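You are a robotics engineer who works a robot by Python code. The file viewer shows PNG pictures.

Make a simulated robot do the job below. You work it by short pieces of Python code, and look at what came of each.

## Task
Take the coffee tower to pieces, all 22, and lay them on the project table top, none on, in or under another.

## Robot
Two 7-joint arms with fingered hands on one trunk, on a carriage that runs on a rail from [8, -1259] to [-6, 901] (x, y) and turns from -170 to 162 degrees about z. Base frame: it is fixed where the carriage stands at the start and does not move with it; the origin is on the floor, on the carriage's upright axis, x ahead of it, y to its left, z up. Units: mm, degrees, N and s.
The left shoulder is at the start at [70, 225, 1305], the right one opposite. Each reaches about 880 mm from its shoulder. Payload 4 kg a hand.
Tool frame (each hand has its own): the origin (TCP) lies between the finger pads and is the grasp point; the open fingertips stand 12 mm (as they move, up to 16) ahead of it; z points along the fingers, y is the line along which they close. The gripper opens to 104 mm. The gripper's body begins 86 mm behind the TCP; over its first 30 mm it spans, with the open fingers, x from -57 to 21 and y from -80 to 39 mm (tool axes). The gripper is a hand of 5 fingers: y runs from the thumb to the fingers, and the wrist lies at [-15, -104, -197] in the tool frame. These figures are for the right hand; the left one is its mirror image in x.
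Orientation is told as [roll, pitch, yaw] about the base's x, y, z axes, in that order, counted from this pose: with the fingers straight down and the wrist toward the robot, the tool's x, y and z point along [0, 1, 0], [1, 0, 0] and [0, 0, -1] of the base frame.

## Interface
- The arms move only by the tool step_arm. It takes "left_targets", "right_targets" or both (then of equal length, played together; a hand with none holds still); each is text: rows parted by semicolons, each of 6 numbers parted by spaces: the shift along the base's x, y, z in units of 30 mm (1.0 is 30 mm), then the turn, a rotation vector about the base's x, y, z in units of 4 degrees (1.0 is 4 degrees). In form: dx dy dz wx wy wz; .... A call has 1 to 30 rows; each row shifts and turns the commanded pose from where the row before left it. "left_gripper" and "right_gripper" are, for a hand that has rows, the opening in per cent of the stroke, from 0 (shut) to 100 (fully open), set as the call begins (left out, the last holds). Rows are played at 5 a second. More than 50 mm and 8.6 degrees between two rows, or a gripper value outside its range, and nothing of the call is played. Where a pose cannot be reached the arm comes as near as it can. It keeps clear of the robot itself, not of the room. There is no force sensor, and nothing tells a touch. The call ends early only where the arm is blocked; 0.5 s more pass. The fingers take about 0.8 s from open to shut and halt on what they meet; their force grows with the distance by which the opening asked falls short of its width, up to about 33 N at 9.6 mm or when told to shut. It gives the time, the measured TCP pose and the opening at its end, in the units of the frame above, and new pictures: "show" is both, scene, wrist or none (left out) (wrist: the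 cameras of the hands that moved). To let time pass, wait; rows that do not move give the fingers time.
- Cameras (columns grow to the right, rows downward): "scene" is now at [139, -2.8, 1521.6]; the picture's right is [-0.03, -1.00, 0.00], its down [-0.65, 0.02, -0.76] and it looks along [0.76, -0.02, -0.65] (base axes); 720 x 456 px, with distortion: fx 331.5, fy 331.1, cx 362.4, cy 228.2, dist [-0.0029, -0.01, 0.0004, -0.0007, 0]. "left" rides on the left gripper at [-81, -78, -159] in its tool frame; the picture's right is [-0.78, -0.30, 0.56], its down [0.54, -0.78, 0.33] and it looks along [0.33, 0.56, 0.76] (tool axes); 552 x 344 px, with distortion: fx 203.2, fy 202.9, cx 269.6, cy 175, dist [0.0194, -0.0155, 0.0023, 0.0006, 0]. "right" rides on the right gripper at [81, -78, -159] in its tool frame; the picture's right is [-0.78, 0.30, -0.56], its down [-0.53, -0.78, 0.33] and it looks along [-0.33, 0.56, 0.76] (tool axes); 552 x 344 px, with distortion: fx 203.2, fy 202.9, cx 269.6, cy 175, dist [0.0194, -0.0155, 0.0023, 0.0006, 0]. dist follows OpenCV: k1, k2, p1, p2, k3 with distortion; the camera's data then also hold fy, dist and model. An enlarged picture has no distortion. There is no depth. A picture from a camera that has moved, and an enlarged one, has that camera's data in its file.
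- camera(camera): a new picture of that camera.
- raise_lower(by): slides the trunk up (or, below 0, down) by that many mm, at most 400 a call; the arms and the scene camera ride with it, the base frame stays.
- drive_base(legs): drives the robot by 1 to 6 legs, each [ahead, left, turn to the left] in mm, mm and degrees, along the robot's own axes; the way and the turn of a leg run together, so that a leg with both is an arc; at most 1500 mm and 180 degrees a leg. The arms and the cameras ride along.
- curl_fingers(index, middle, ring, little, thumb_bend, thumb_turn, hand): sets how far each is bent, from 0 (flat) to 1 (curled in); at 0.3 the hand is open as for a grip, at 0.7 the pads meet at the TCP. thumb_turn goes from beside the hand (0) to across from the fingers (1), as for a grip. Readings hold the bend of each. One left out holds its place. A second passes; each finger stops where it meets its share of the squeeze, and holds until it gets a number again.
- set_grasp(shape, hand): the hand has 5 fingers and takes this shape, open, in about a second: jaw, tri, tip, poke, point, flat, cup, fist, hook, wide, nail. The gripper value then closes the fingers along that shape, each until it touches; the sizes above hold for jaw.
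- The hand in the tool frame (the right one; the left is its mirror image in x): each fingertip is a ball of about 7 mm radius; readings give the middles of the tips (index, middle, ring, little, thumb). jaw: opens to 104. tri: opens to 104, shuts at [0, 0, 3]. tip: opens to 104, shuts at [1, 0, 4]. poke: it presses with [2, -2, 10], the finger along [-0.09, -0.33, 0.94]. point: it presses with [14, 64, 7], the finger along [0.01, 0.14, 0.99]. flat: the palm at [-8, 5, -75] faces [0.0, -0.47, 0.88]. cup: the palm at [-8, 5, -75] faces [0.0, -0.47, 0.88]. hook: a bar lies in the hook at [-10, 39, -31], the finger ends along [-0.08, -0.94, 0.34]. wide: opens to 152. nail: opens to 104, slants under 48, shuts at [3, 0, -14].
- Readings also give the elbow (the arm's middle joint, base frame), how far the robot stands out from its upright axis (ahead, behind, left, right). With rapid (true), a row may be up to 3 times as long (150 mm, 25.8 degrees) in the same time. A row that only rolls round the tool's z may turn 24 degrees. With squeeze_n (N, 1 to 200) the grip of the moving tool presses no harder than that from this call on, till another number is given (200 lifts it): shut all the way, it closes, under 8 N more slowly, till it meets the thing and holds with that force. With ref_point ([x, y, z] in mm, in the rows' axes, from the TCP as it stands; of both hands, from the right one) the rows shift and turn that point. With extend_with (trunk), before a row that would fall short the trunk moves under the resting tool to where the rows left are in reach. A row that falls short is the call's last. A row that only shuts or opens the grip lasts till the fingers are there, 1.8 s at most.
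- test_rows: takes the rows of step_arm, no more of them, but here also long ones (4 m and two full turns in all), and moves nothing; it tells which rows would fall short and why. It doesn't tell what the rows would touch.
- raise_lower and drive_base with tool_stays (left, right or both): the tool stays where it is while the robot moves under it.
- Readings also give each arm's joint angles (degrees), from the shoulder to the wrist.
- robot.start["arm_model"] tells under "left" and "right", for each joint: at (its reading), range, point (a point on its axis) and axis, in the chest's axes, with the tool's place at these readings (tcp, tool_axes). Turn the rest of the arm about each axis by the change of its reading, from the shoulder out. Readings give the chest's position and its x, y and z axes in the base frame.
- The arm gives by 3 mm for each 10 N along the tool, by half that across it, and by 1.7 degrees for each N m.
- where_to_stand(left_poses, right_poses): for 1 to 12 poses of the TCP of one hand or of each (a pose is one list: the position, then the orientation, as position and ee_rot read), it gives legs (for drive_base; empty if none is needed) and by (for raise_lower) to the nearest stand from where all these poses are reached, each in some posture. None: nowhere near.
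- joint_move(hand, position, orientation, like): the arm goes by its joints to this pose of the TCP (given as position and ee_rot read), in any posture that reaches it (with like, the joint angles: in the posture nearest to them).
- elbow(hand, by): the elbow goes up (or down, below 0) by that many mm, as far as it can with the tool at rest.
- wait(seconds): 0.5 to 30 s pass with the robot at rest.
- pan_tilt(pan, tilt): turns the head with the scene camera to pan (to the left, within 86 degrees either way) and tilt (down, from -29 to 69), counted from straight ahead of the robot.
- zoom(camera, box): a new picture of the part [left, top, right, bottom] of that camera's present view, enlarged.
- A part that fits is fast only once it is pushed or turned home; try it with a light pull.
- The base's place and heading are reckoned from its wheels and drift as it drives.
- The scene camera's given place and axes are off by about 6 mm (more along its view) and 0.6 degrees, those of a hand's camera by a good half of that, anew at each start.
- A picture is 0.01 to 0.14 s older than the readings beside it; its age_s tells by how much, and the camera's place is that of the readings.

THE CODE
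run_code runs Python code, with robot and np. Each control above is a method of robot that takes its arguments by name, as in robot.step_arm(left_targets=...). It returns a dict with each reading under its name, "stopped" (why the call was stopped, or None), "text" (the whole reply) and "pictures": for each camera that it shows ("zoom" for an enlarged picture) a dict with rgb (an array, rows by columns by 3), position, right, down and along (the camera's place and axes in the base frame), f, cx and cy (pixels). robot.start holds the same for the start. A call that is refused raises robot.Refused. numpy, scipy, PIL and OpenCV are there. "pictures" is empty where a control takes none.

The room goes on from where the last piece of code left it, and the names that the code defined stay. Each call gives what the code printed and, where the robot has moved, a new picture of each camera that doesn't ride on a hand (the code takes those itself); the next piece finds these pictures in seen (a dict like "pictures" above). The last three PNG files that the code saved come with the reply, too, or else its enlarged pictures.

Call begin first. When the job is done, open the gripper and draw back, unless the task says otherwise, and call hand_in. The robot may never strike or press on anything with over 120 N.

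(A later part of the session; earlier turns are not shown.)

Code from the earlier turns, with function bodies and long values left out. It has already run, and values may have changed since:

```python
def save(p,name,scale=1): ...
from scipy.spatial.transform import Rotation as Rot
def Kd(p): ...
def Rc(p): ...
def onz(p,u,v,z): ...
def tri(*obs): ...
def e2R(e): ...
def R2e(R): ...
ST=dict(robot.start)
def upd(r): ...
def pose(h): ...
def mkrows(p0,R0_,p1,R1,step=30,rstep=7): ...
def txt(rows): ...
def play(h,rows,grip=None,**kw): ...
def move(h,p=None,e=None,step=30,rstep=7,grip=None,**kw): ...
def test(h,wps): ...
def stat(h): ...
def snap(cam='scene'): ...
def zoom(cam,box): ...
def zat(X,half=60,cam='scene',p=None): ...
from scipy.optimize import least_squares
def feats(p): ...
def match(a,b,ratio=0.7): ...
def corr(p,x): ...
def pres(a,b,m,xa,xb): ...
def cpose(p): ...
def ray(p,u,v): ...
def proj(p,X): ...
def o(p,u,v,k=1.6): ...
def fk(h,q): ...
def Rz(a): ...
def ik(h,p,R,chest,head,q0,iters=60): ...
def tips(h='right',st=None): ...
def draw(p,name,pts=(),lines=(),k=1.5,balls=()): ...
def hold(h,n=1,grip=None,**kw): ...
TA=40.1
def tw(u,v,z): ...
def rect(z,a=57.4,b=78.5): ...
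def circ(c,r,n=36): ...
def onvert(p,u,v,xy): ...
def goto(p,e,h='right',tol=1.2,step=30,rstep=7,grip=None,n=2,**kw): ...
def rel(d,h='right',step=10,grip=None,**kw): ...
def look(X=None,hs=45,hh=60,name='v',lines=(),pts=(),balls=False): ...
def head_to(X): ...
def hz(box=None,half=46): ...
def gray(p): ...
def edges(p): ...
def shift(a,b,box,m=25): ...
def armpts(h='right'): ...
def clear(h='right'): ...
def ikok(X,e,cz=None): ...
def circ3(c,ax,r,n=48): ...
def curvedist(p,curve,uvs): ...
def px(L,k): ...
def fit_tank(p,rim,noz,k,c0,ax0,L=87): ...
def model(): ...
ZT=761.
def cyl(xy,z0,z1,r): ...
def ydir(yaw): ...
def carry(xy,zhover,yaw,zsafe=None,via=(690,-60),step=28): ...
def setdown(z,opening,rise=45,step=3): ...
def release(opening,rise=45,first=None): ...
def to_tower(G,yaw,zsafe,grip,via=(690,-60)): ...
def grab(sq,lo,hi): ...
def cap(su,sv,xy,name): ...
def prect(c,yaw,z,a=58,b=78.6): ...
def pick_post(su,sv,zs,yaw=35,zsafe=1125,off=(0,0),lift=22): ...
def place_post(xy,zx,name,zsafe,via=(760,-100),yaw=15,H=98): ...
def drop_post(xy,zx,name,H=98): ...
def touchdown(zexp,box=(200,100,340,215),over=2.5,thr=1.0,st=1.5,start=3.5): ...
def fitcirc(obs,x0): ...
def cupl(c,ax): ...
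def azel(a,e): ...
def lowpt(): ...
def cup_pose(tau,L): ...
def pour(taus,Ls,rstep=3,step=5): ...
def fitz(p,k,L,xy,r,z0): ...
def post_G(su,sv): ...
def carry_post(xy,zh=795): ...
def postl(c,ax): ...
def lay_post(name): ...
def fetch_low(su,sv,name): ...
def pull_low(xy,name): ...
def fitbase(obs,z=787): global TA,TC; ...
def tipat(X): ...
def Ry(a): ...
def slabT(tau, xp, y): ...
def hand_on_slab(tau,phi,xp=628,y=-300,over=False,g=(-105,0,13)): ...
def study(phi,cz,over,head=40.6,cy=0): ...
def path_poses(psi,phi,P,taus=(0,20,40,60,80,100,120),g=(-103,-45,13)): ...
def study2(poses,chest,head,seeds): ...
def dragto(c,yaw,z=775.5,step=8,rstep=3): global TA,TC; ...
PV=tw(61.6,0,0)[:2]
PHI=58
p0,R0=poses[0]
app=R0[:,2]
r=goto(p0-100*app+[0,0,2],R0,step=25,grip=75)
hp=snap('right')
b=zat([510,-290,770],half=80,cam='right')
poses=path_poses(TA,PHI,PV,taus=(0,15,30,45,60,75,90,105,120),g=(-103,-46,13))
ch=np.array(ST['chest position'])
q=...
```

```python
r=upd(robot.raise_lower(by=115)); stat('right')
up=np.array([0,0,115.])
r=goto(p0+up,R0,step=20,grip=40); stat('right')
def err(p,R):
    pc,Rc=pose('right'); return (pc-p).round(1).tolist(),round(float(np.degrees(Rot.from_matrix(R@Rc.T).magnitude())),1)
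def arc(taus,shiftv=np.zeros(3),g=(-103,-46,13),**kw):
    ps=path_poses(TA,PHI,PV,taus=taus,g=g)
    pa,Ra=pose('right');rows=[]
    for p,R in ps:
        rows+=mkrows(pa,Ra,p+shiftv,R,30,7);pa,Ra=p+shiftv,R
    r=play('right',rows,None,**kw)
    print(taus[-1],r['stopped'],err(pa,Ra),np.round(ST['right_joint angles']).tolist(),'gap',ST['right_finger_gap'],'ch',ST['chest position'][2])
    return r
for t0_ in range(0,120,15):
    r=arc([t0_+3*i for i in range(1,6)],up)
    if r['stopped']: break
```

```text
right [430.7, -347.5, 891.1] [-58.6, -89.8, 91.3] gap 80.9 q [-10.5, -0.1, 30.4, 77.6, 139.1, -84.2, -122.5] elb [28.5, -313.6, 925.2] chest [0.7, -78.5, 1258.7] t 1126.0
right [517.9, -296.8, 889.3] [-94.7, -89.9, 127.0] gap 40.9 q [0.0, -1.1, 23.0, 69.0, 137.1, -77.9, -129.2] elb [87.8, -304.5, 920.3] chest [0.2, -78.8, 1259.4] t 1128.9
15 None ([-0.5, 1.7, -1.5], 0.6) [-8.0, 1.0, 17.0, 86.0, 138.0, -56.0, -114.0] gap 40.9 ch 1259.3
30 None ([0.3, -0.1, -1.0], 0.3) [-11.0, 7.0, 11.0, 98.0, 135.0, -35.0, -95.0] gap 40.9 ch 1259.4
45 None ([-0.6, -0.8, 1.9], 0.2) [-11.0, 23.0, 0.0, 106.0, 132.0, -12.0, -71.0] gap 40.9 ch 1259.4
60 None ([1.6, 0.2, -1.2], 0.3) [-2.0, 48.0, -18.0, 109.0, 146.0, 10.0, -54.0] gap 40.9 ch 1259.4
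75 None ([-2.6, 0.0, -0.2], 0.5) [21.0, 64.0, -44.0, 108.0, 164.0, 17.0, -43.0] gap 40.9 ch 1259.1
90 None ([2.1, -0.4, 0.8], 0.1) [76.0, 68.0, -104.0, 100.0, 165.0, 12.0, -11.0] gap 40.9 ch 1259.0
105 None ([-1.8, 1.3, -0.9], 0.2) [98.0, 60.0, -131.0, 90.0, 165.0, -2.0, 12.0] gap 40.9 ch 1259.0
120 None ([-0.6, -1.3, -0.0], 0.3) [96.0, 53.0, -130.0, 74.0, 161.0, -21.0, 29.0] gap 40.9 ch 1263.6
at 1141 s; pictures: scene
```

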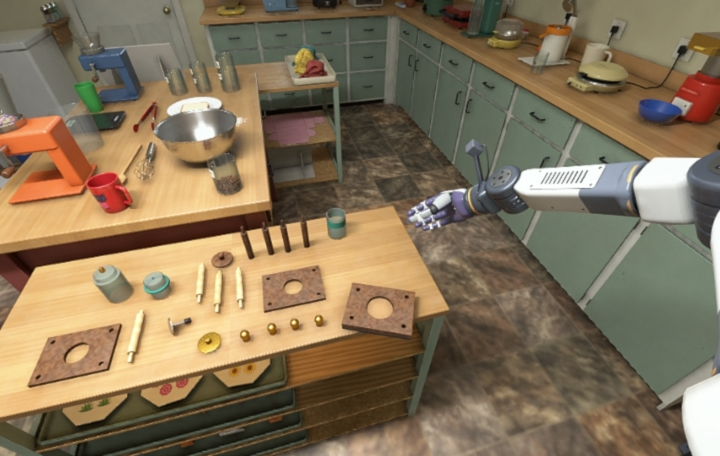

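```python
print(ST['right_elbow'])
r=upd(robot.elbow(hand='right',by=-170)); print(r['stopped']); stat('right')
for t0_ in range(120,0,-15):
    r=arc([t0_-3*i for i in range(1,6)],up)
    if r['stopped']: break
```

```text
[288.6, -567.8, 1275.6]
None
right [671.4, -371.7, 973.0] [57.8, 29.8, -25.5] gap 40.9 q [43.8, 50.9, -41.3, 75.0, 88.2, -50.3, 61.8] elb [240.0, -556.2, 1105.9] chest [0.3, -78.7, 1258.8] t 1143.2
105 None ([1.6, 1.2, 2.3], 0.3) [36.0, 57.0, -41.0, 90.0, 76.0, -35.0, 69.0] gap 40.9 ch 1258.9
90 None ([0.7, 1.1, -2.1], 0.2) [23.0, 59.0, -35.0, 100.0, 51.0, -23.0, 80.0] gap 40.9 ch 1258.9
75 None ([-2.2, -1.7, 1.4], 0.4) [6.0, 52.0, -20.0, 108.0, 26.0, -18.0, 83.0] gap 40.9 ch 1258.9
60 None ([1.7, -0.8, 0.8], 0.3) [-4.0, 41.0, -11.0, 109.0, 11.0, -8.0, 76.0] gap 40.9 ch 1258.9
45 None ([0.3, 1.2, -0.9], 0.2) [-11.0, 30.0, -6.0, 106.0, 1.0, 8.0, 65.0] gap 40.9 ch 1258.9
30 None ([-0.4, -0.9, -0.2], 0.4) [-12.0, 22.0, -3.0, 98.0, -8.0, 28.0, 57.0] gap 40.9 ch 1259.0
15 None ([0.2, 0.8, 0.8], 0.3) [-10.0, 17.0, -2.0, 86.0, -12.0, 48.0, 46.0] gap 40.9 ch 1259.0
0 None ([0.2, -1.0, -0.4], 0.2) [-3.0, 14.0, -1.0, 69.0, -14.0, 70.0, 35.0] gap 40.9 ch 1259.0
at 1155 s; pictures: scene
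```

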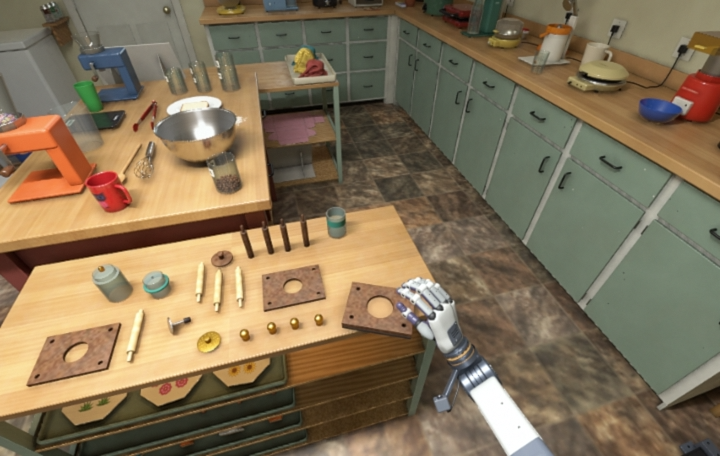

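```python
def toslab(X): 
    d=Rz(-TA)@(np.array(X)-[PV[0],PV[1],ZT]); return d.round(1)
for nm,uv,z in [('foot c',(642,411),761),('foot l',(595,398),761),('foot r',(690,425),761)]:
    print(nm,toslab(onz(*o(b,*uv,k=2),z)))
cor=tw(-61.6,82.5,0)
for uv in [(722,252),(690,330),(668,368)]:
    print(onvert(*o(b,*uv,k=2),cor[:2]))
r=goto(p0+up-100*app,R0,step=25); stat('right')
r=upd(robot.set_grasp(shape='tri',hand='right'))
r=upd(robot.raise_lower(by=-115)); stat('right')
G=(-104,-37,14)
p0,R0=path_poses(TA,PHI,PV,taus=(0,),g=G)[0]; print(p0)
r=goto(p0-70*app,R0,step=15,grip=62); stat('right'); print(ST['right_fingertips'])
print([toslab(t).tolist() for t in tips()])
```

```text
foot c [-115.1  -74.     0. ]
foot l [-117.4  -65.1    0. ]
foot r [-112.4  -82.7    0. ]
[ 486.3 -318.   788.4]
[ 486.3 -318.2  773.5]
[ 486.1 -317.2  766.2]
right [432.4, -347.8, 889.3] [-133.1, -89.7, 165.0] gap 40.9 q [-16.2, 18.7, 4.6, 76.9, -11.4, 75.0, 37.3] elb [-0.9, -415.6, 947.0] chest [-0.5, -80.0, 1259.1] t 1157.1
right [432.2, -349.9, 775.2] [-138.5, -89.7, 170.6] gap 96.8 q [-16.2, 18.7, 4.7, 76.7, -11.4, 75.3, 37.4] elb [0.3, -414.1, 830.7] chest [-0.2, -79.3, 1146.7] t 1160.0
[ 519.8 -287.1  775. ]
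right [461.0, -324.8, 775.4] [51.1, -89.7, -18.9] gap 65.8 q [-12.4, 16.8, 2.2, 75.9, -12.8, 71.9, 36.5] elb [20.3, -402.9, 823.2] chest [0.1, -79.3, 1146.7] t 1162.2
[[8.0, 40.0, 3.7], [-8.9, 40.7, 4.0], [-24.4, -6.8, -55.0], [-36.1, -8.5, -61.5], [0.8, -39.9, 2.9]]
[[-147.4, -92.4, 54.4], [-133.0, -101.1, 55.1], [-151.5, -159.4, 7.7], [-145.1, -171.1, 6.0], [-142.2, -97.0, -25.5]]
at 1162 s; pictures: scene
```

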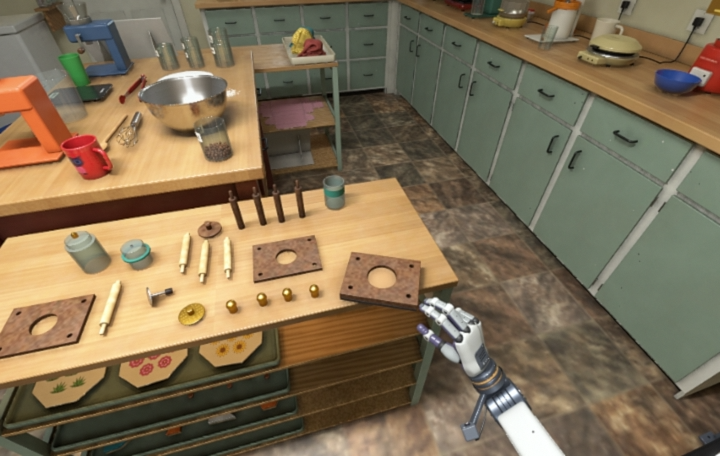

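```python
r=goto(p0-100*app,R0,step=15)
r=upd(robot.set_grasp(shape='jaw',hand='right'))
r=goto(p0-70*app,R0,step=15,grip=60); stat('right'); print(ST['right_fingertips'])
r=goto(p0-25*app,R0,step=10); stat('right')
print([toslab(t).tolist() for t in tips()])
a,b=look(np.array([510,-295,775]),hs=60,hh=130,lines=[rect(787,61.6,82.5),np.array([[541,-100,761],[541,-440,761]])],balls=True)
```

```text
right [459.8, -324.2, 775.2] [130.4, -89.9, -97.8] gap 62.3 q [-12.1, 17.3, 1.8, 75.4, -12.5, 72.4, 36.6] elb [24.1, -404.8, 824.4] chest [-0.0, -79.3, 1146.7] t 1165.2
[[5.8, 38.9, 3.6], [-11.5, 40.2, 4.4], [-26.8, 39.4, -0.4], [-41.8, 40.7, -13.2], [0.2, -36.6, 3.6]]
right [498.1, -301.1, 775.6] [122.5, -89.8, -90.3] gap 61.8 q [-6.2, 15.1, -0.6, 71.7, -13.8, 69.9, 35.3] elb [55.8, -393.9, 819.3] chest [0.2, -79.2, 1146.7] t 1166.6
[[-122.8, -55.6, 52.4], [-107.9, -64.7, 52.2], [-96.8, -77.1, 53.8], [-91.2, -96.0, 55.2], [-117.4, -60.4, -24.4]]
at 1167 s; pictures: scene, v_s.png, v_h.png
```

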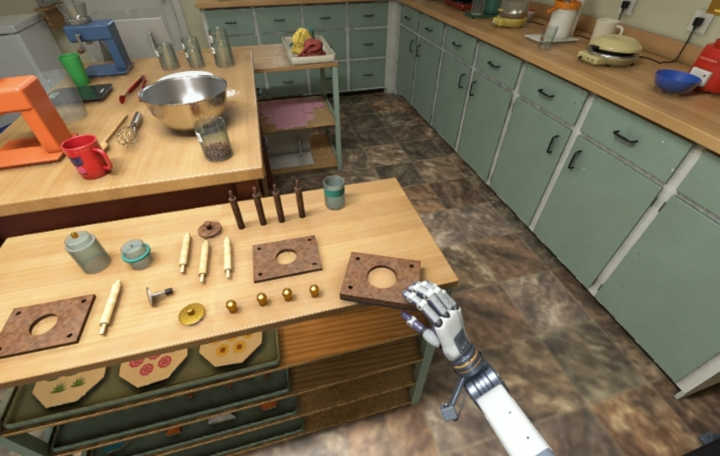

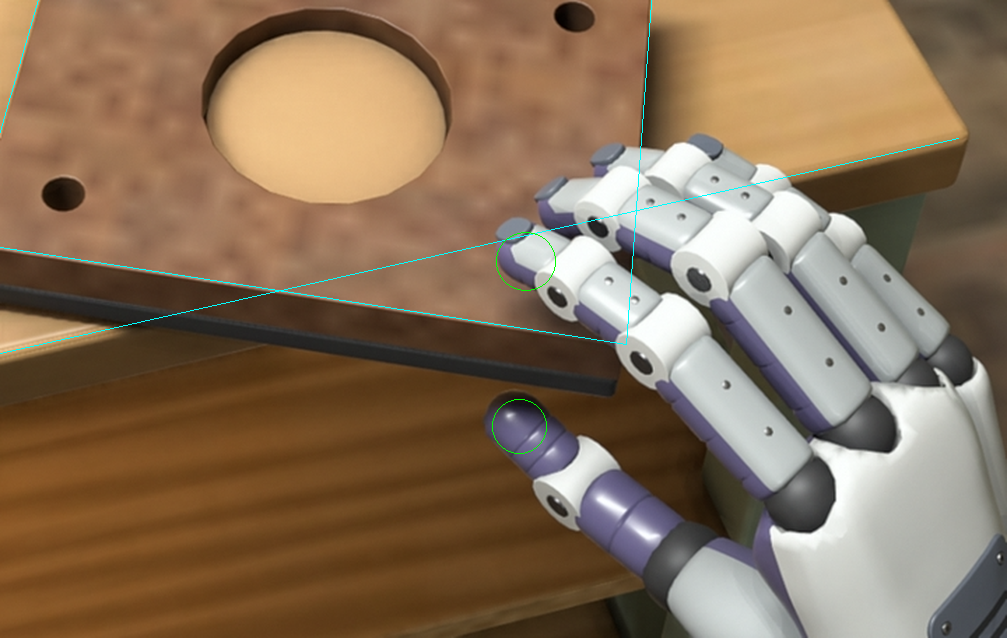

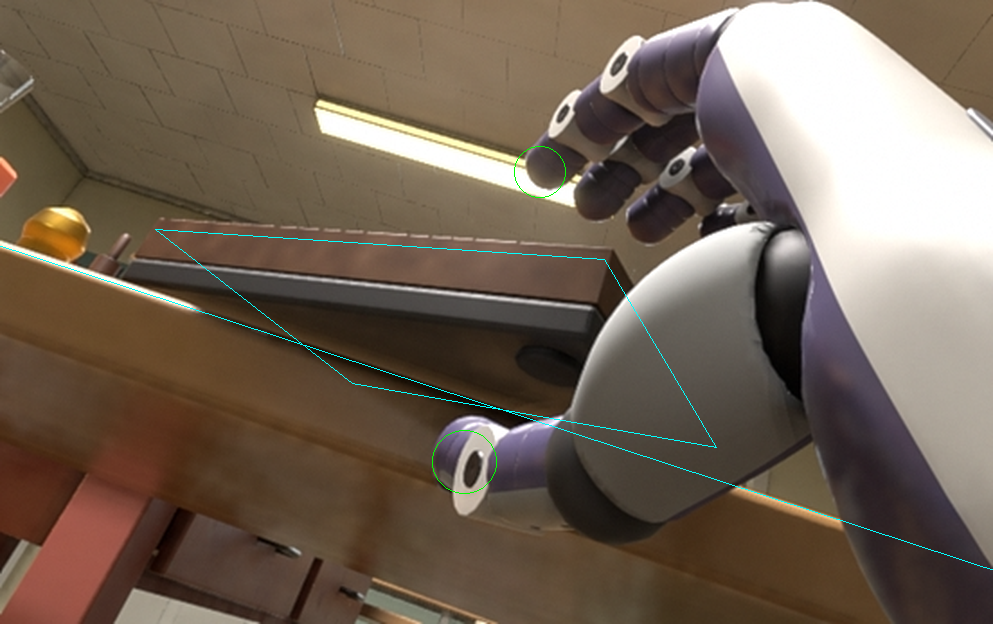

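```python
G=(-104,-37,16)
p0,R0=path_poses(TA,PHI,PV,taus=(0,),g=G)[0]
r=goto(p0,R0,step=6); stat('right')
r=hold('right',4,grip=33,squeeze_n=200); print(ST['right_finger_gap'],[toslab(t).tolist() for t in tips()])
r=hold('right',4,grip=0); stat('right'); print(ST['right_fingertips'],ST['right_bend'])
print([toslab(t).tolist() for t in tips()])
a,b=look(np.array([530,-285,775]),hs=70,hh=130,lines=[rect(787,61.6,82.5),np.array([[541,-100,761],[541,-440,761]])],balls=True)
```

```text
right [518.1, -287.4, 776.0] [-151.2, -89.5, -176.6] gap 61.8 q [-2.8, 13.9, -1.9, 69.3, -14.5, 69.3, 34.5] elb [75.9, -386.8, 813.6] chest [0.1, -79.3, 1146.7] t 1169.2
32.9 [[-110.2, -34.9, 39.4], [-96.4, -44.1, 39.2], [-84.6, -56.3, 40.2], [-77.3, -74.3, 42.4], [-105.4, -37.9, -10.0]]
right [518.3, -287.4, 776.1] [-109.9, -89.2, 142.3] gap 14.2 q [-2.8, 14.1, -1.9, 69.3, -14.7, 69.3, 34.3] elb [77.2, -387.1, 815.8] chest [-0.0, -79.2, 1146.7] t 1173.0
[[5.7, 14.3, 4.8], [-10.4, 13.4, 3.4], [-27.2, 14.0, 0.1], [-43.7, 14.3, -12.0], [-0.1, -17.9, 3.4]] [0.65, 0.65, 0.65, 0.66, 0.62, 1.0]
[[-109.9, -34.2, 29.3], [-96.9, -43.9, 28.7], [-84.4, -55.6, 29.5], [-76.8, -74.6, 29.9], [-105.2, -38.5, -2.8]]
at 1173 s; pictures: scene, v_s.png, v_h.png
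```

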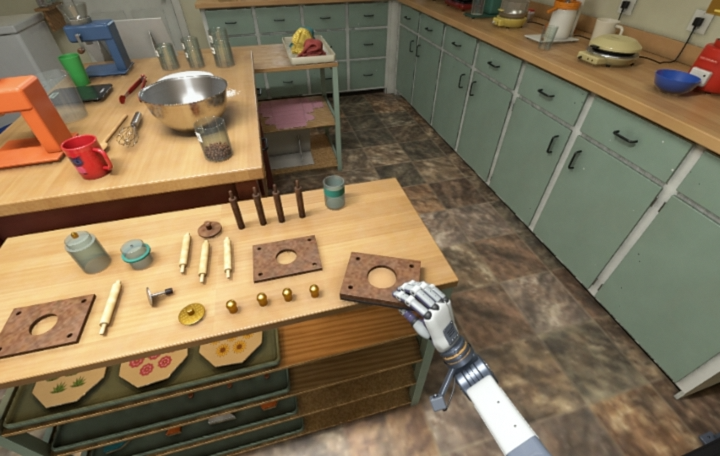

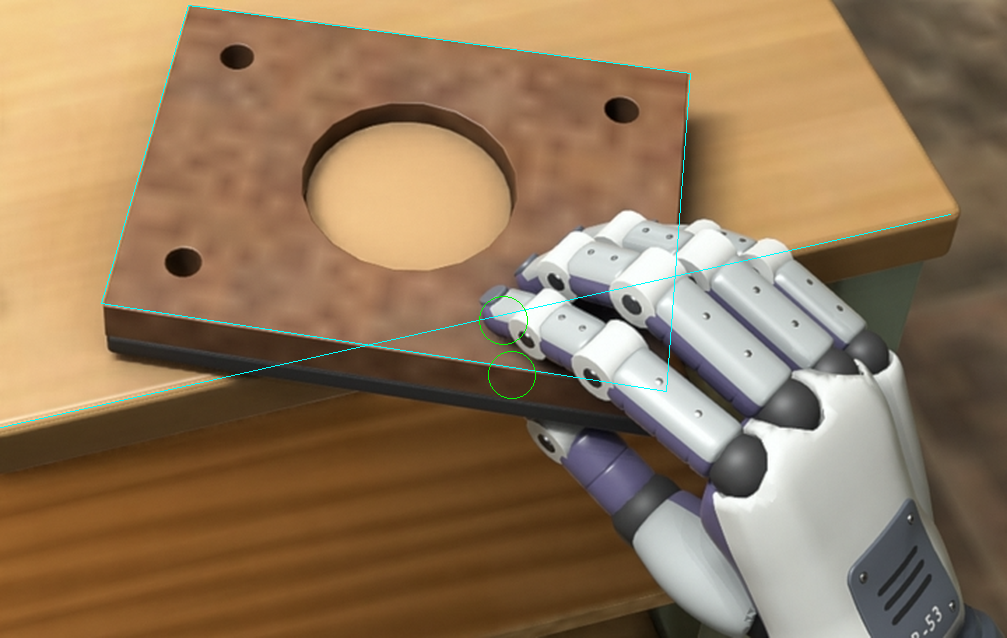

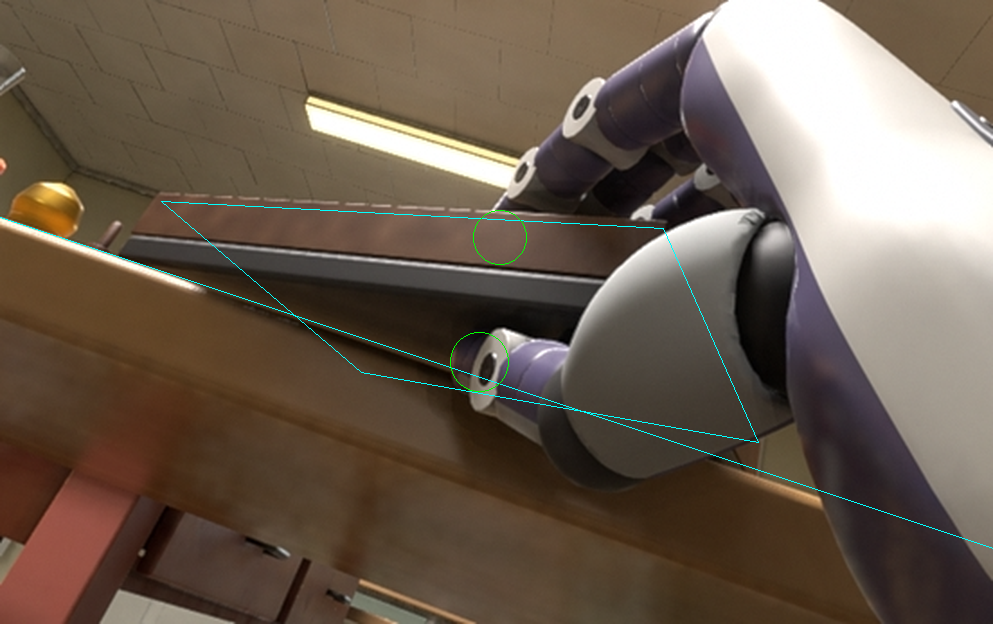

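```python
VERT=np.array([[-4,0],[-3,2.2],[-1.2,3.8],[0,11],[0,26.]])
def rollT(tau):
    # returns R,t of the slab frame (in the yawed frame at PV), rolling without slip
    t=np.zeros(3);R=np.eye(3)
    n=max(1,int(abs(tau)/0.25));V=np.c_[VERT[:,0],np.zeros(5),VERT[:,1]]
    for i in range(n):
        Rn=Ry(tau*(i+1)/n);Rm=Ry(tau*(i+.5)/n)
        k=np.argmin((V@Rm.T)[:,2]); c=t+R@V[k]; t=c-Rn@V[k];R=Rn
    return R,t
W0=np.array([PV[0],PV[1],ZT]);RW=Rz(TA)
pg,Rg=pose('right'); Rg=R0
hl=RW.T@(pg-W0);Rl=RW.T@Rg;print(hl)
SH=np.zeros(3)
def handat(tau):
    R,t=rollT(tau); return W0+SH+RW@(t+R@hl),RW@R@Rl
def slabpt(tau,X):
    R,t=rollT(tau); return W0+SH+RW@(t+R@np.array(X,float))
def slablines(tau):
    top=[slabpt(tau,(x,y,26)) for x,y in [(0,-82.5),(0,82.5),(-123,82.5),(-123,-82.5),(0,-82.5)]]
    bot=[slabpt(tau,(x,y,3)) for x,y in [(-1.5,-81),(-1.5,81),(-121.5,81),(-121.5,-81),(-1.5,-81)]]
    return [np.array(top),np.array(bot)]
def arc2(t0,t1,d=2.5):
    n=int(np.ceil(abs(t1-t0)/d));pa,Ra=pose('right');rows=[]
    for tau in np.linspace(t0,t1,n+1)[1:]:
        p,R=handat(tau);rows+=mkrows(pa,Ra,p,R,30,7);pa,Ra=p,R
    r=play('right',rows,None)
    print(t1,r['stopped'],err(pa,Ra),np.round(ST['right_joint angles']).tolist(),'gap',ST['right_finger_gap'],'ch',ST['chest position'][2]);print('  ',ST['right_fingertips'])
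    return r
for tau in (0,15,45,75,90,110): print(tau,handat(tau)[0].round(1),rollT(tau)[1].round(1))
r=arc2(0,15,2)
a,b=look(np.array([560,-275,790]),hs=75,hh=170,lines=slablines(15))
```

```text
[-107.4  -41.3   15.1]
0 [ 518.3 -287.4  776.1] [0. 0. 0.]
15 [ 525.  -290.6  802.3] [-0.1  0.  -1. ]
45 [ 555.2 -305.1  844.8] [-1.2  0.  -2.8]
75 [ 600.8 -327.   866.5] [-2.6  0.  -2.1]
90 [ 626.  -339.1  868.4] [-3.  0.  0.]
110 [ 659.7 -355.3  865.6] [-1.4  0.   8.9]
15 None ([1.3, -0.3, 0.7], 0.4) [-10.0, 16.0, -2.0, 87.0, -13.0, 47.0, 47.0] gap 13.0 ch 1144.6
   [[1.0, 12.6, 2.5], [-12.0, 12.5, 3.0], [-28.5, 14.1, 0.4], [-43.3, 14.7, -12.6], [-1.0, -20.1, 2.5]]
at 1175 s; pictures: scene, v_s.png, v_h.png
```

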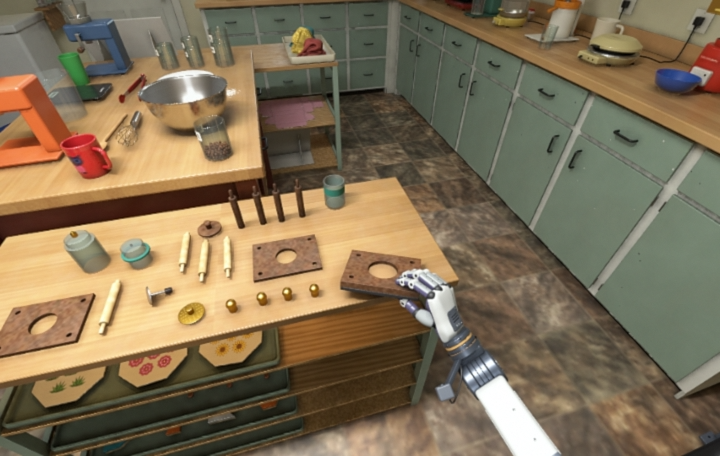

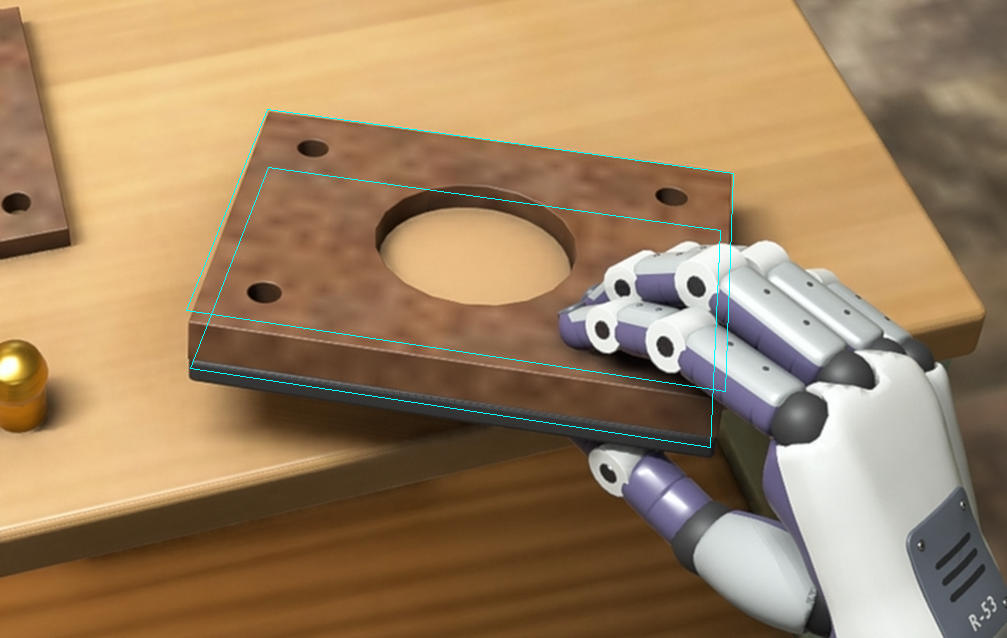

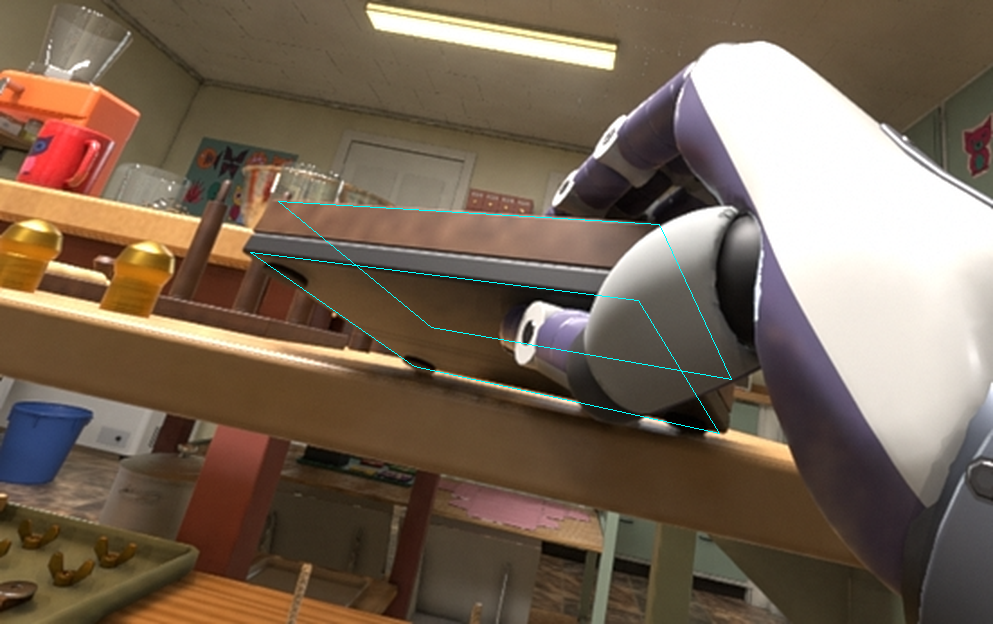

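```python
r=arc2(15,45,2.5)
a,b=look(np.array([580,-285,810]),hs=75,hh=190,lines=slablines(45))
```

```text
45 None ([-0.0, -0.3, 0.1], 0.5) [-10.0, 29.0, -6.0, 106.0, -3.0, 7.0, 67.0] gap 12.6 ch 1143.8
   [[1.0, 12.6, 2.5], [-12.0, 12.5, 3.0], [-28.5, 14.1, 0.4], [-44.9, 13.4, -11.6], [-1.9, -20.4, 3.4]]
at 1178 s; pictures: scene, v_s.png, v_h.png
```

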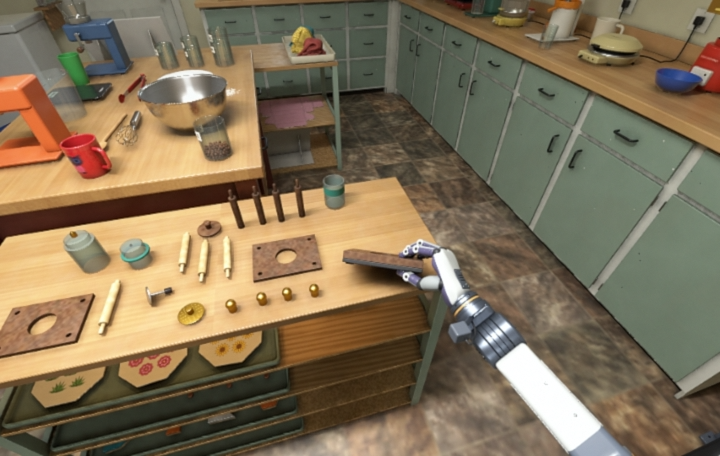

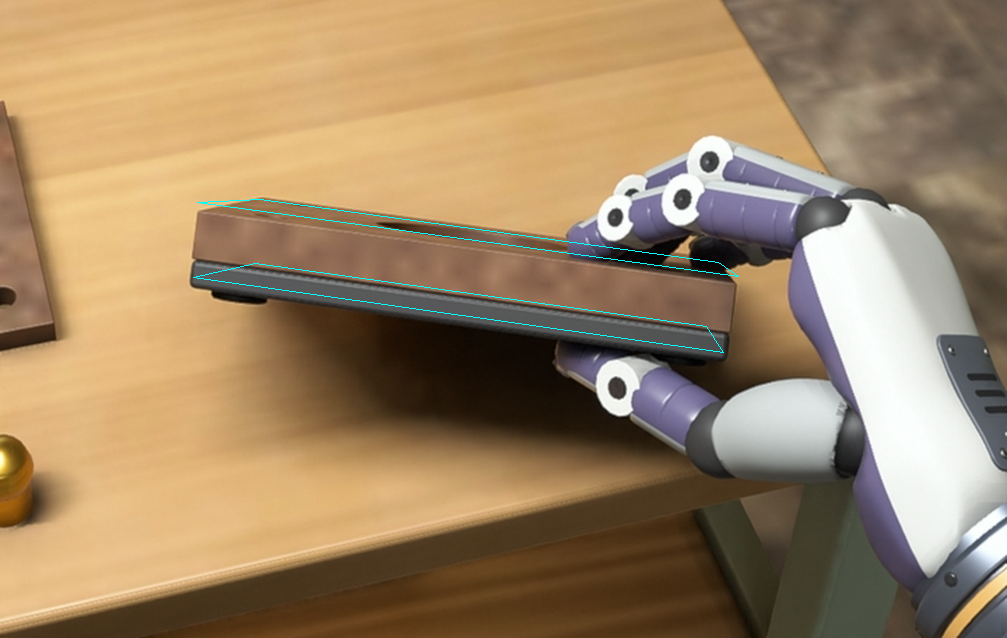

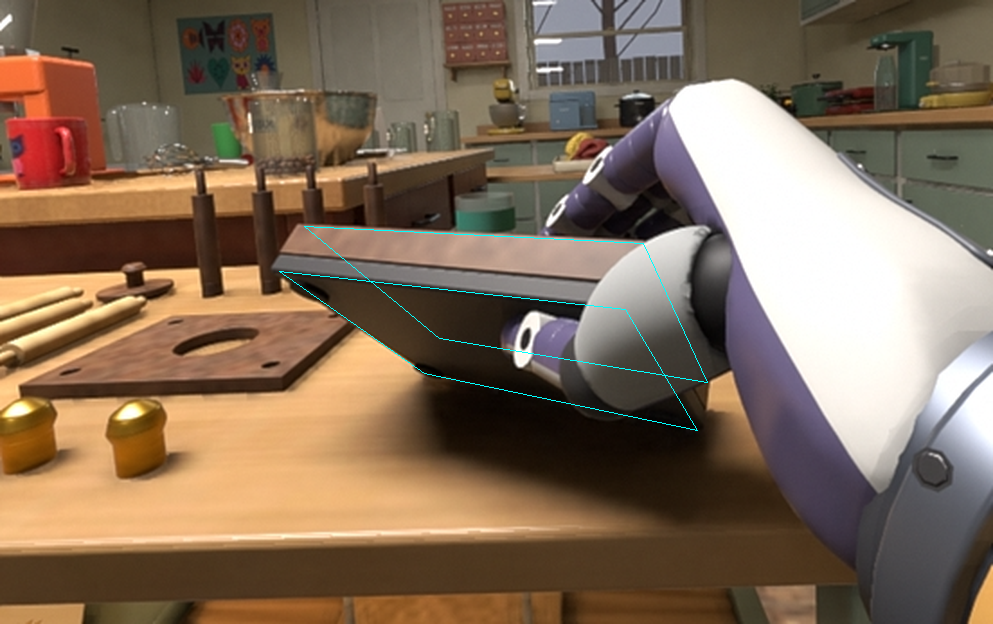

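```python
r=arc2(45,65,2.5)
r=arc2(65,85,2.5)
a,b=look(np.array([620,-300,820]),hs=75,hh=190,lines=slablines(85))
```

```text
65 None ([0.8, -1.4, -0.1], 0.3) [-1.0, 44.0, -14.0, 109.0, 14.0, -13.0, 80.0] gap 12.1 ch 1143.8
   [[9.9, 10.0, 3.7], [-10.8, 13.9, 3.2], [-28.5, 14.1, 0.4], [-42.8, 12.9, -11.0], [-1.3, -19.6, 2.5]]
85 None ([-1.5, 0.5, -1.5], 0.3) [18.0, 57.0, -31.0, 104.0, 38.0, -22.0, 86.0] gap 12.5 ch 1143.6
   [[6.6, 14.3, 5.2], [-13.2, 14.2, 3.1], [-27.2, 12.3, -1.1], [-42.4, 10.2, -13.1], [0.9, -17.5, 3.3]]
at 1182 s; pictures: scene, v_s.png, v_h.png
```

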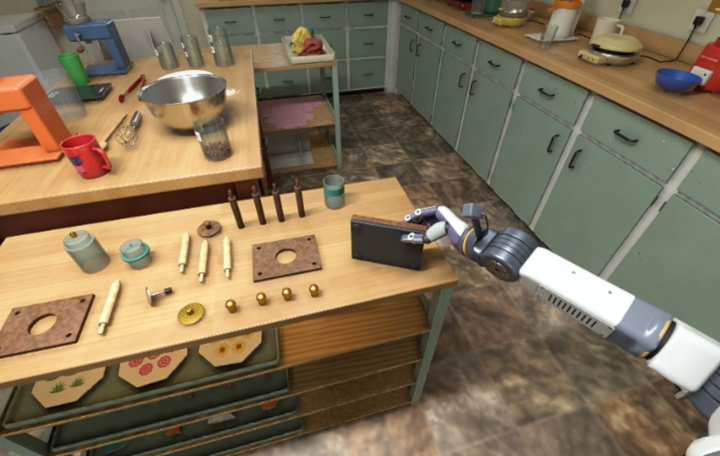

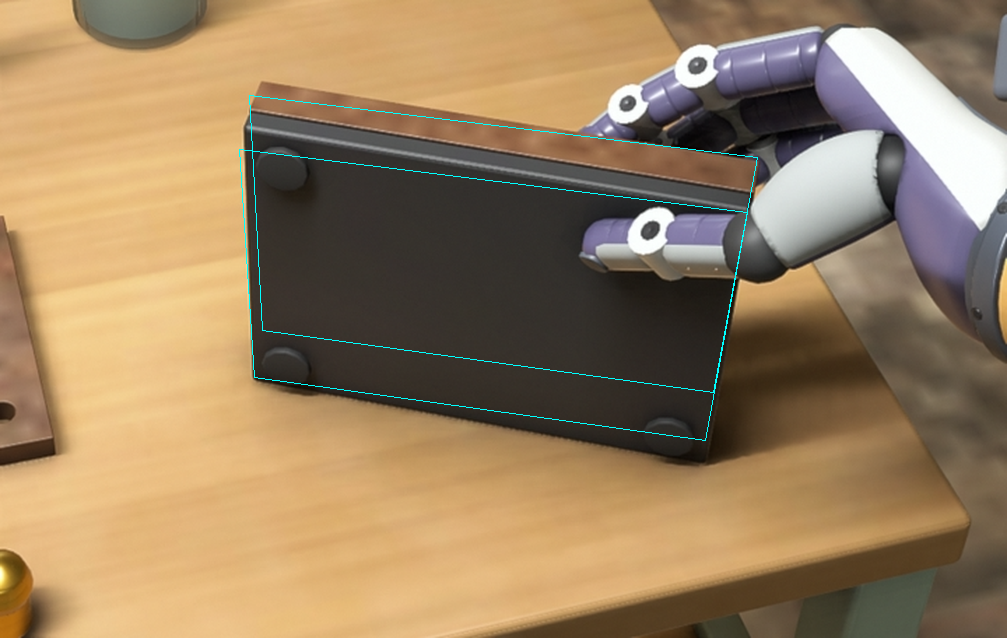

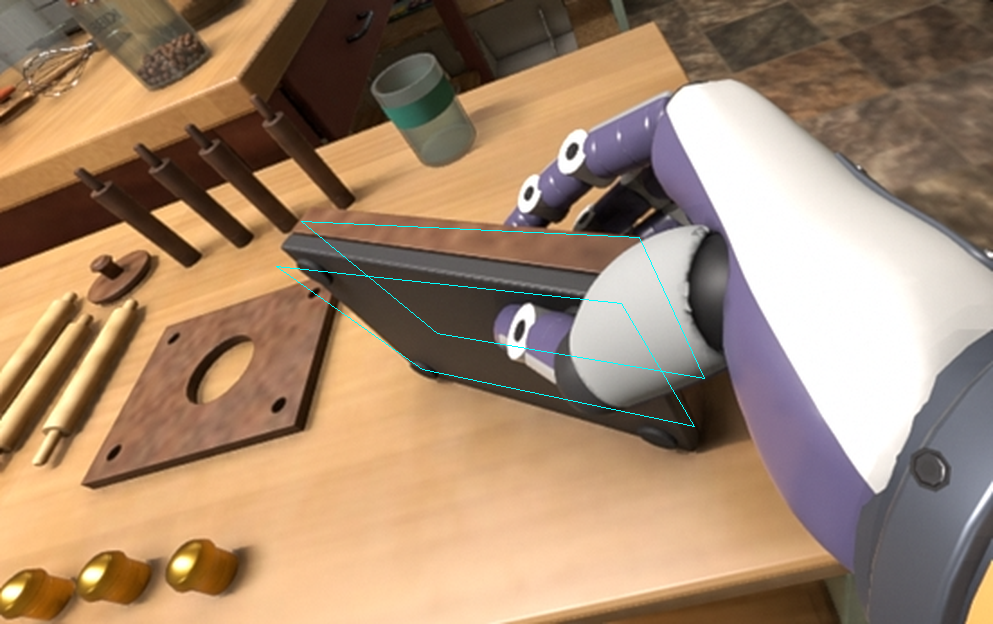

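```python
def fitslab(obs,x0):
    def f(x):
        R=Rz(x[3])@Ry(x[4])@Rot.from_euler('x',x[5],degrees=True).as_matrix()
        return np.concatenate([proj(p,x[:3]+R@np.array(X,float))[0]-px([uv],k)[0] for p,k,X,uv in obs])
    s=least_squares(f,x0); print(s.x.round(1),np.abs(s.fun).max()); return s.x
obs=[(a,1.4,(-123,82.5,26),(262,82)),(a,1.4,(-123,-82.5,26),(757,157)),(a,1.4,(-1.5,81,3),(254,379)),(a,1.4,(-1.5,-81,3),(706,462)),(a,1.4,(-121.5,81,3),(245,126)),
(b,1.8,(-123,82.5,26),(307,208)),(b,1.8,(-121.5,81,3),(283,248)),(b,1.8,(-1.5,-81,3),(695,451))]
xs=fitslab(obs,np.r_[slabpt(85,(0,0,0)),TA,85,0]); print(slabpt(85,(0,0,0)))
print(test('left',[([600,150,1150],[0,0,-20]),([790,-90,1060],[0,0,-60])]))
```

```text
[ 623.  -292.5  763.3  -99.7   89.6  -70.7] 3.078451078799958
[ 630.3 -295.3  760.1]
left hand would fall short: row 2 (row 2: the arm is stretched; short by 50.0 mm and 7.0 degrees; no clear posture reaches the last pose from here; it does with the tool turned by [-8.0, -29.0, 0.0] degrees about the base axes; with extend_with the robot looks for a place from which the rows are in reach)
left fingertips at the last pose, as now bent (base frame): [[813.0, -143.0, 1057.0], [828.0, -136.0, 1056.0], [843.0, -128.0, 1060.0], [855.0, -118.0, 1079.0], [760.0, -39.0, 1058.0]]
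at 1182 s; pictures: scene
```

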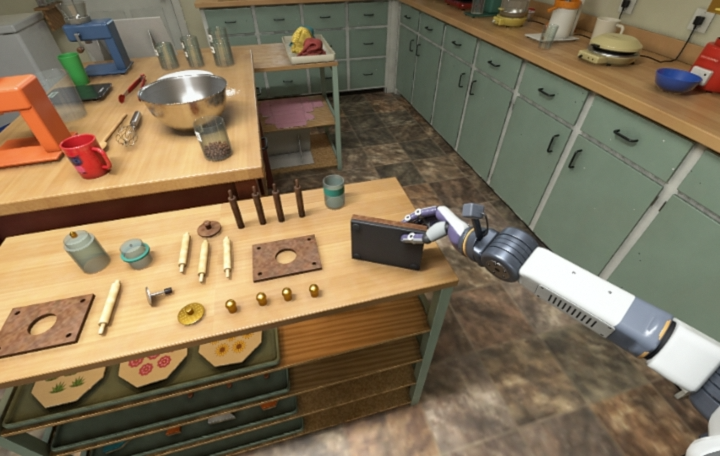

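```python
ch=np.array(ST['chest position']);ql=np.array(ST['left_joint angles'])
camo=np.array([-81,-78,-159.]);ca=np.array([[-0.78,-0.30,0.56],[0.54,-0.78,0.33],[0.33,0.56,0.76]])
tgt=np.array([690,-325,790.]);n=np.array([0.875,-0.485,0]);F=np.array([646,-305,0])
rs=np.random.default_rng(1);cands=[]
for i in range(40000):
    e=[rs.uniform(-60,20),rs.uniform(-40,30),rs.uniform(-70,60)];R=e2R(e)
    wr=np.array([72,145,1144])+640*azel(rs.uniform(-35,0),rs.uniform(-8,8)) if False else None
    az=np.radians(rs.uniform(-35,0));el=np.radians(rs.uniform(-6,8))
    wr=np.array([72,145,1144])+635*np.array([np.cos(az)*np.cos(el),np.sin(az)*np.cos(el),np.sin(el)])
    p=wr-R@np.array([15,-104,-197.]);c=p+R@camo
    d=ca@(R.T@(tgt-c))
    if d[2]<=0: continue
    u=269.6+203*d[0]/d[2];v=175+203*d[1]/d[2]
    if p[2]>990 and 330<u<480 and 60<v<290: cands.append((n@(c-F),p,e,c,u,v))
cands.sort(key=lambda x:-x[0]);k=0
for s,p,e,c,u,v in cands[:300]:
    q,er,pts=ik('left',p,e2R(e),ch,0.4,ql)
    if er<1:
        print(round(s),p.round(),np.round(e),c.round(),round(u),round(v),q.round());k+=1
        if k>6: break
```

```text
19 [ 723. -197.  992.] [-25.  21.  51.] [ 722. -208. 1186.] 330 270 [ 98. -11. -98.  38.  81. -73. 114.]
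18 [ 722. -179.  996.] [-23.  23.  48.] [ 730. -190. 1191.] 344 264 [ 98.  -9. -98.  38.  85. -74. 108.]
18 [ 711. -195.  995.] [-19.  12.  46.] [ 701. -242. 1184.] 363 274 [  99.  -14. -100.   38.   77.  -78.  108.]
18 [ 699. -218.  998.] [-22.  21.  43.] [ 705. -236. 1192.] 335 239 [ 99. -13. -98.  38.  85. -75. 106.]
18 [ 721. -175.  997.] [-21.  21.  45.] [ 727. -194. 1191.] 355 264 [ 99.  -9. -98.  38.  85. -74. 103.]
17 [ 699. -193.  997.] [-16.  13.  47.] [ 699. -243. 1185.] 370 262 [ 100.  -14. -100.   38.   79.  -81.  107.]
16 [ 704. -197. 1007.] [-21.  23.  55.] [ 719. -207. 1201.] 335 254 [100. -12. -98.  38.  85. -79. 117.]
at 1182 s; pictures: none, as the robot has not moved
```

```python
wps=[([560,150,1150],[-5,5,15]),([700,-150,1020],[-21,17,38])]
t=test('left',wps);print(t)
if t.startswith('every'):
    for p,e in wps:
        r=move('left',p,e,step=30); print(r['stopped']); stat('left')
    stat('right')
    lp=snap('left'); save(lp,'l.png',2)
```

```text
every row is in reach
left fingertips at the last pose, as now bent (base frame): [[747.0, -121.0, 1002.0], [736.0, -110.0, 995.0], [726.0, -96.0, 993.0], [714.0, -79.0, 1005.0], [655.0, -186.0, 1035.0]]
None
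left [558.7, 148.8, 1149.9] [-5.0, 5.1, 15.0] gap 104.0 q [120.5, 50.0, -93.7, 101.6, 85.7, -88.4, 67.3] elb [271.6, 393.6, 1261.3] chest [0.9, -79.4, 1143.9] t 1185.1
None
left [701.8, -149.6, 1018.4] [-21.0, 17.1, 37.8] gap 104.0 q [101.4, 0.8, -96.4, 54.6, 81.0, -75.1, 103.2] elb [403.8, 131.4, 1209.7] chest [-0.0, -80.1, 1143.1] t 1188.9
right [615.8, -333.3, 866.9] [58.1, -5.0, -26.1] gap 12.2 q [18.0, 56.5, -30.5, 104.1, 37.8, -22.7, 86.3] elb [147.3, -584.3, 964.0] chest [-0.0, -80.1, 1143.1] t 1188.9
at 1189 s; pictures: scene, l.png
```

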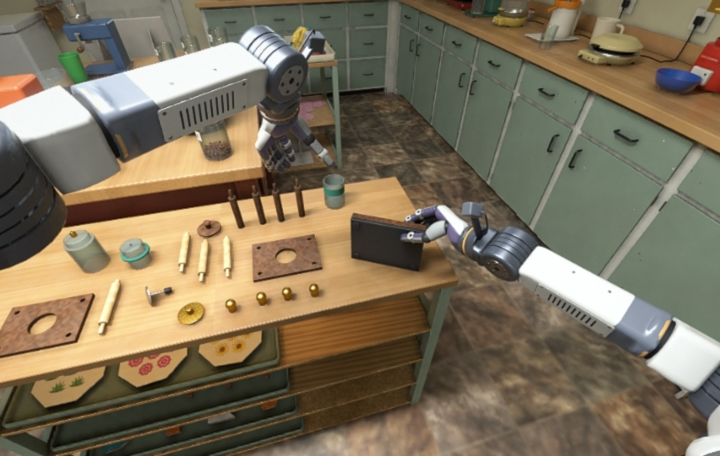

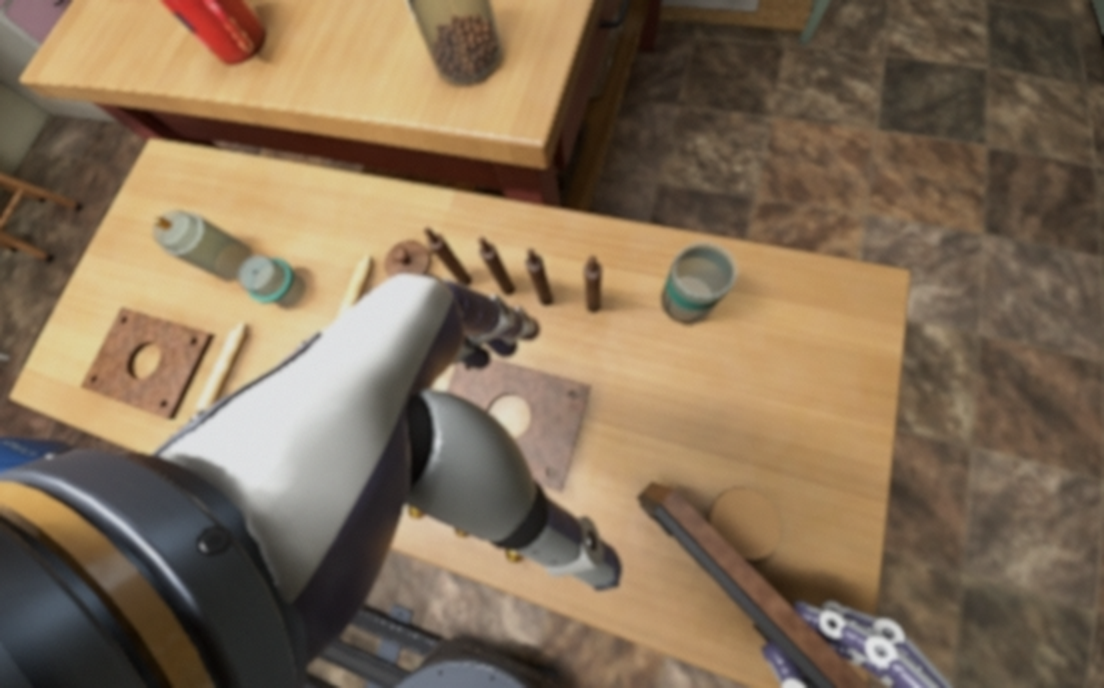

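```python
z=zoom('left',[305,220,435,301]); save(z,'z.png',2)
for uv in [(745,487),(780,527),(757,560),(710,515)]:
    print(onz(*o(lp,*uv,k=2),766).round(1))
```

```text
[ 708.9 -319.5  766. ]
[ 682.7 -355.3  766. ]
[ 647.8 -340.5  766. ]
[ 673.5 -293.2  766. ]
at 1189 s; pictures: z.png
```

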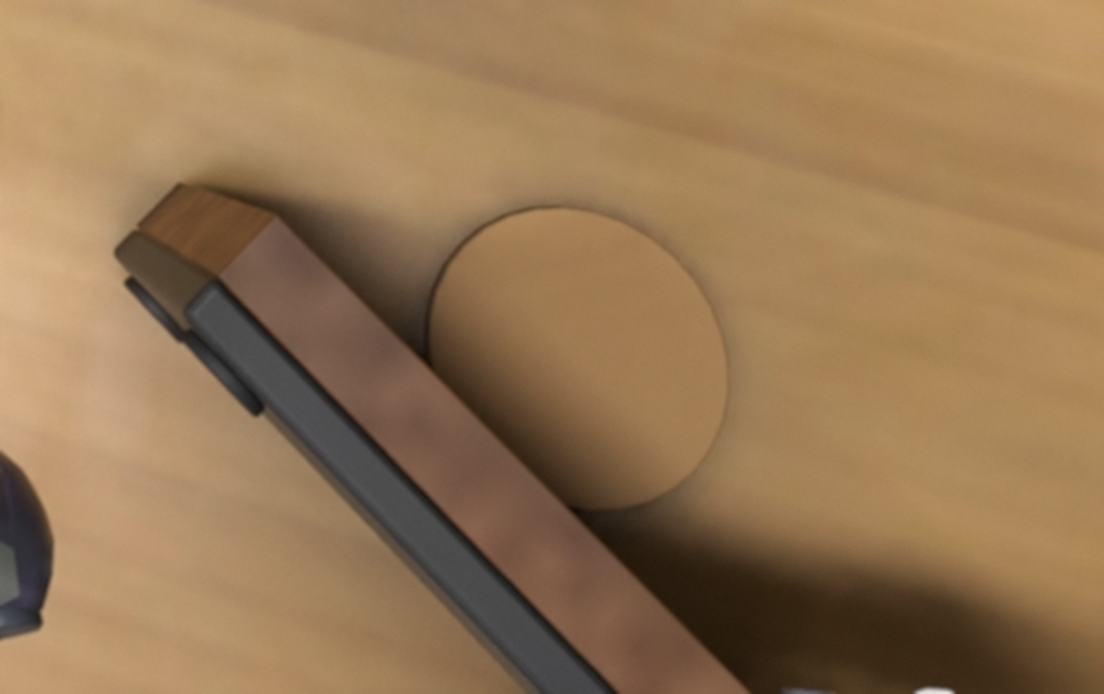

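```python
TA_old,PV_old=TA,PV.copy()
TA=-28.5;PV=np.array([626.2,-294.2]);W0=np.array([PV[0],PV[1],ZT]);RW=Rz(TA)
pc_,Rc_=pose('right');R9,t9=rollT(90)
hl=R9.T@(RW.T@(pc_-W0)-t9);Rl_now=R9.T@RW.T@Rc_;Rl_nom=Rl.copy();print(hl)
dv=Rot.from_matrix(Rl_now@Rl_nom.T).as_rotvec();print(np.degrees(dv))
def handat(tau):
    R,t=rollT(tau);s=np.clip((tau-50)/40,0,1)
    return W0+SH+RW@(t+R@hl),RW@R@Rot.from_rotvec(dv*s).as_matrix()@Rl_nom
r=arc2(90,70,2);r=arc2(70,50,2.5)
a,b=look(np.array([600,-290,810]),hs=80,hh=190,lines=slablines(50))
z=zoom('left',[290,215,450,315]); save(z,'z.png',2)
```

```text
[-105.9  -39.3   12.5]
[-2.4 -5.   0.2]
70 None ([1.4, 0.0, 1.6], 0.6) [0.0, 44.0, -15.0, 111.0, 12.0, -17.0, 84.0] gap 12.2 ch 1143.6
   [[8.7, 14.3, 4.1], [-10.1, 13.7, 3.5], [-26.9, 12.2, -0.2], [-41.8, 10.6, -12.9], [-0.5, -18.0, 2.4]]
50 None ([-3.0, 3.8, 3.4], 0.3) [-11.0, 28.0, -6.0, 110.0, -6.0, -1.0, 73.0] gap 12.3 ch 1143.5
   [[6.6, 12.5, 4.7], [-11.0, 13.2, 2.9], [-28.5, 13.5, 0.0], [-42.1, 14.3, -11.1], [-0.8, -19.4, 3.1]]
at 1193 s; pictures: scene, v_s.png, v_h.png, z.png
```

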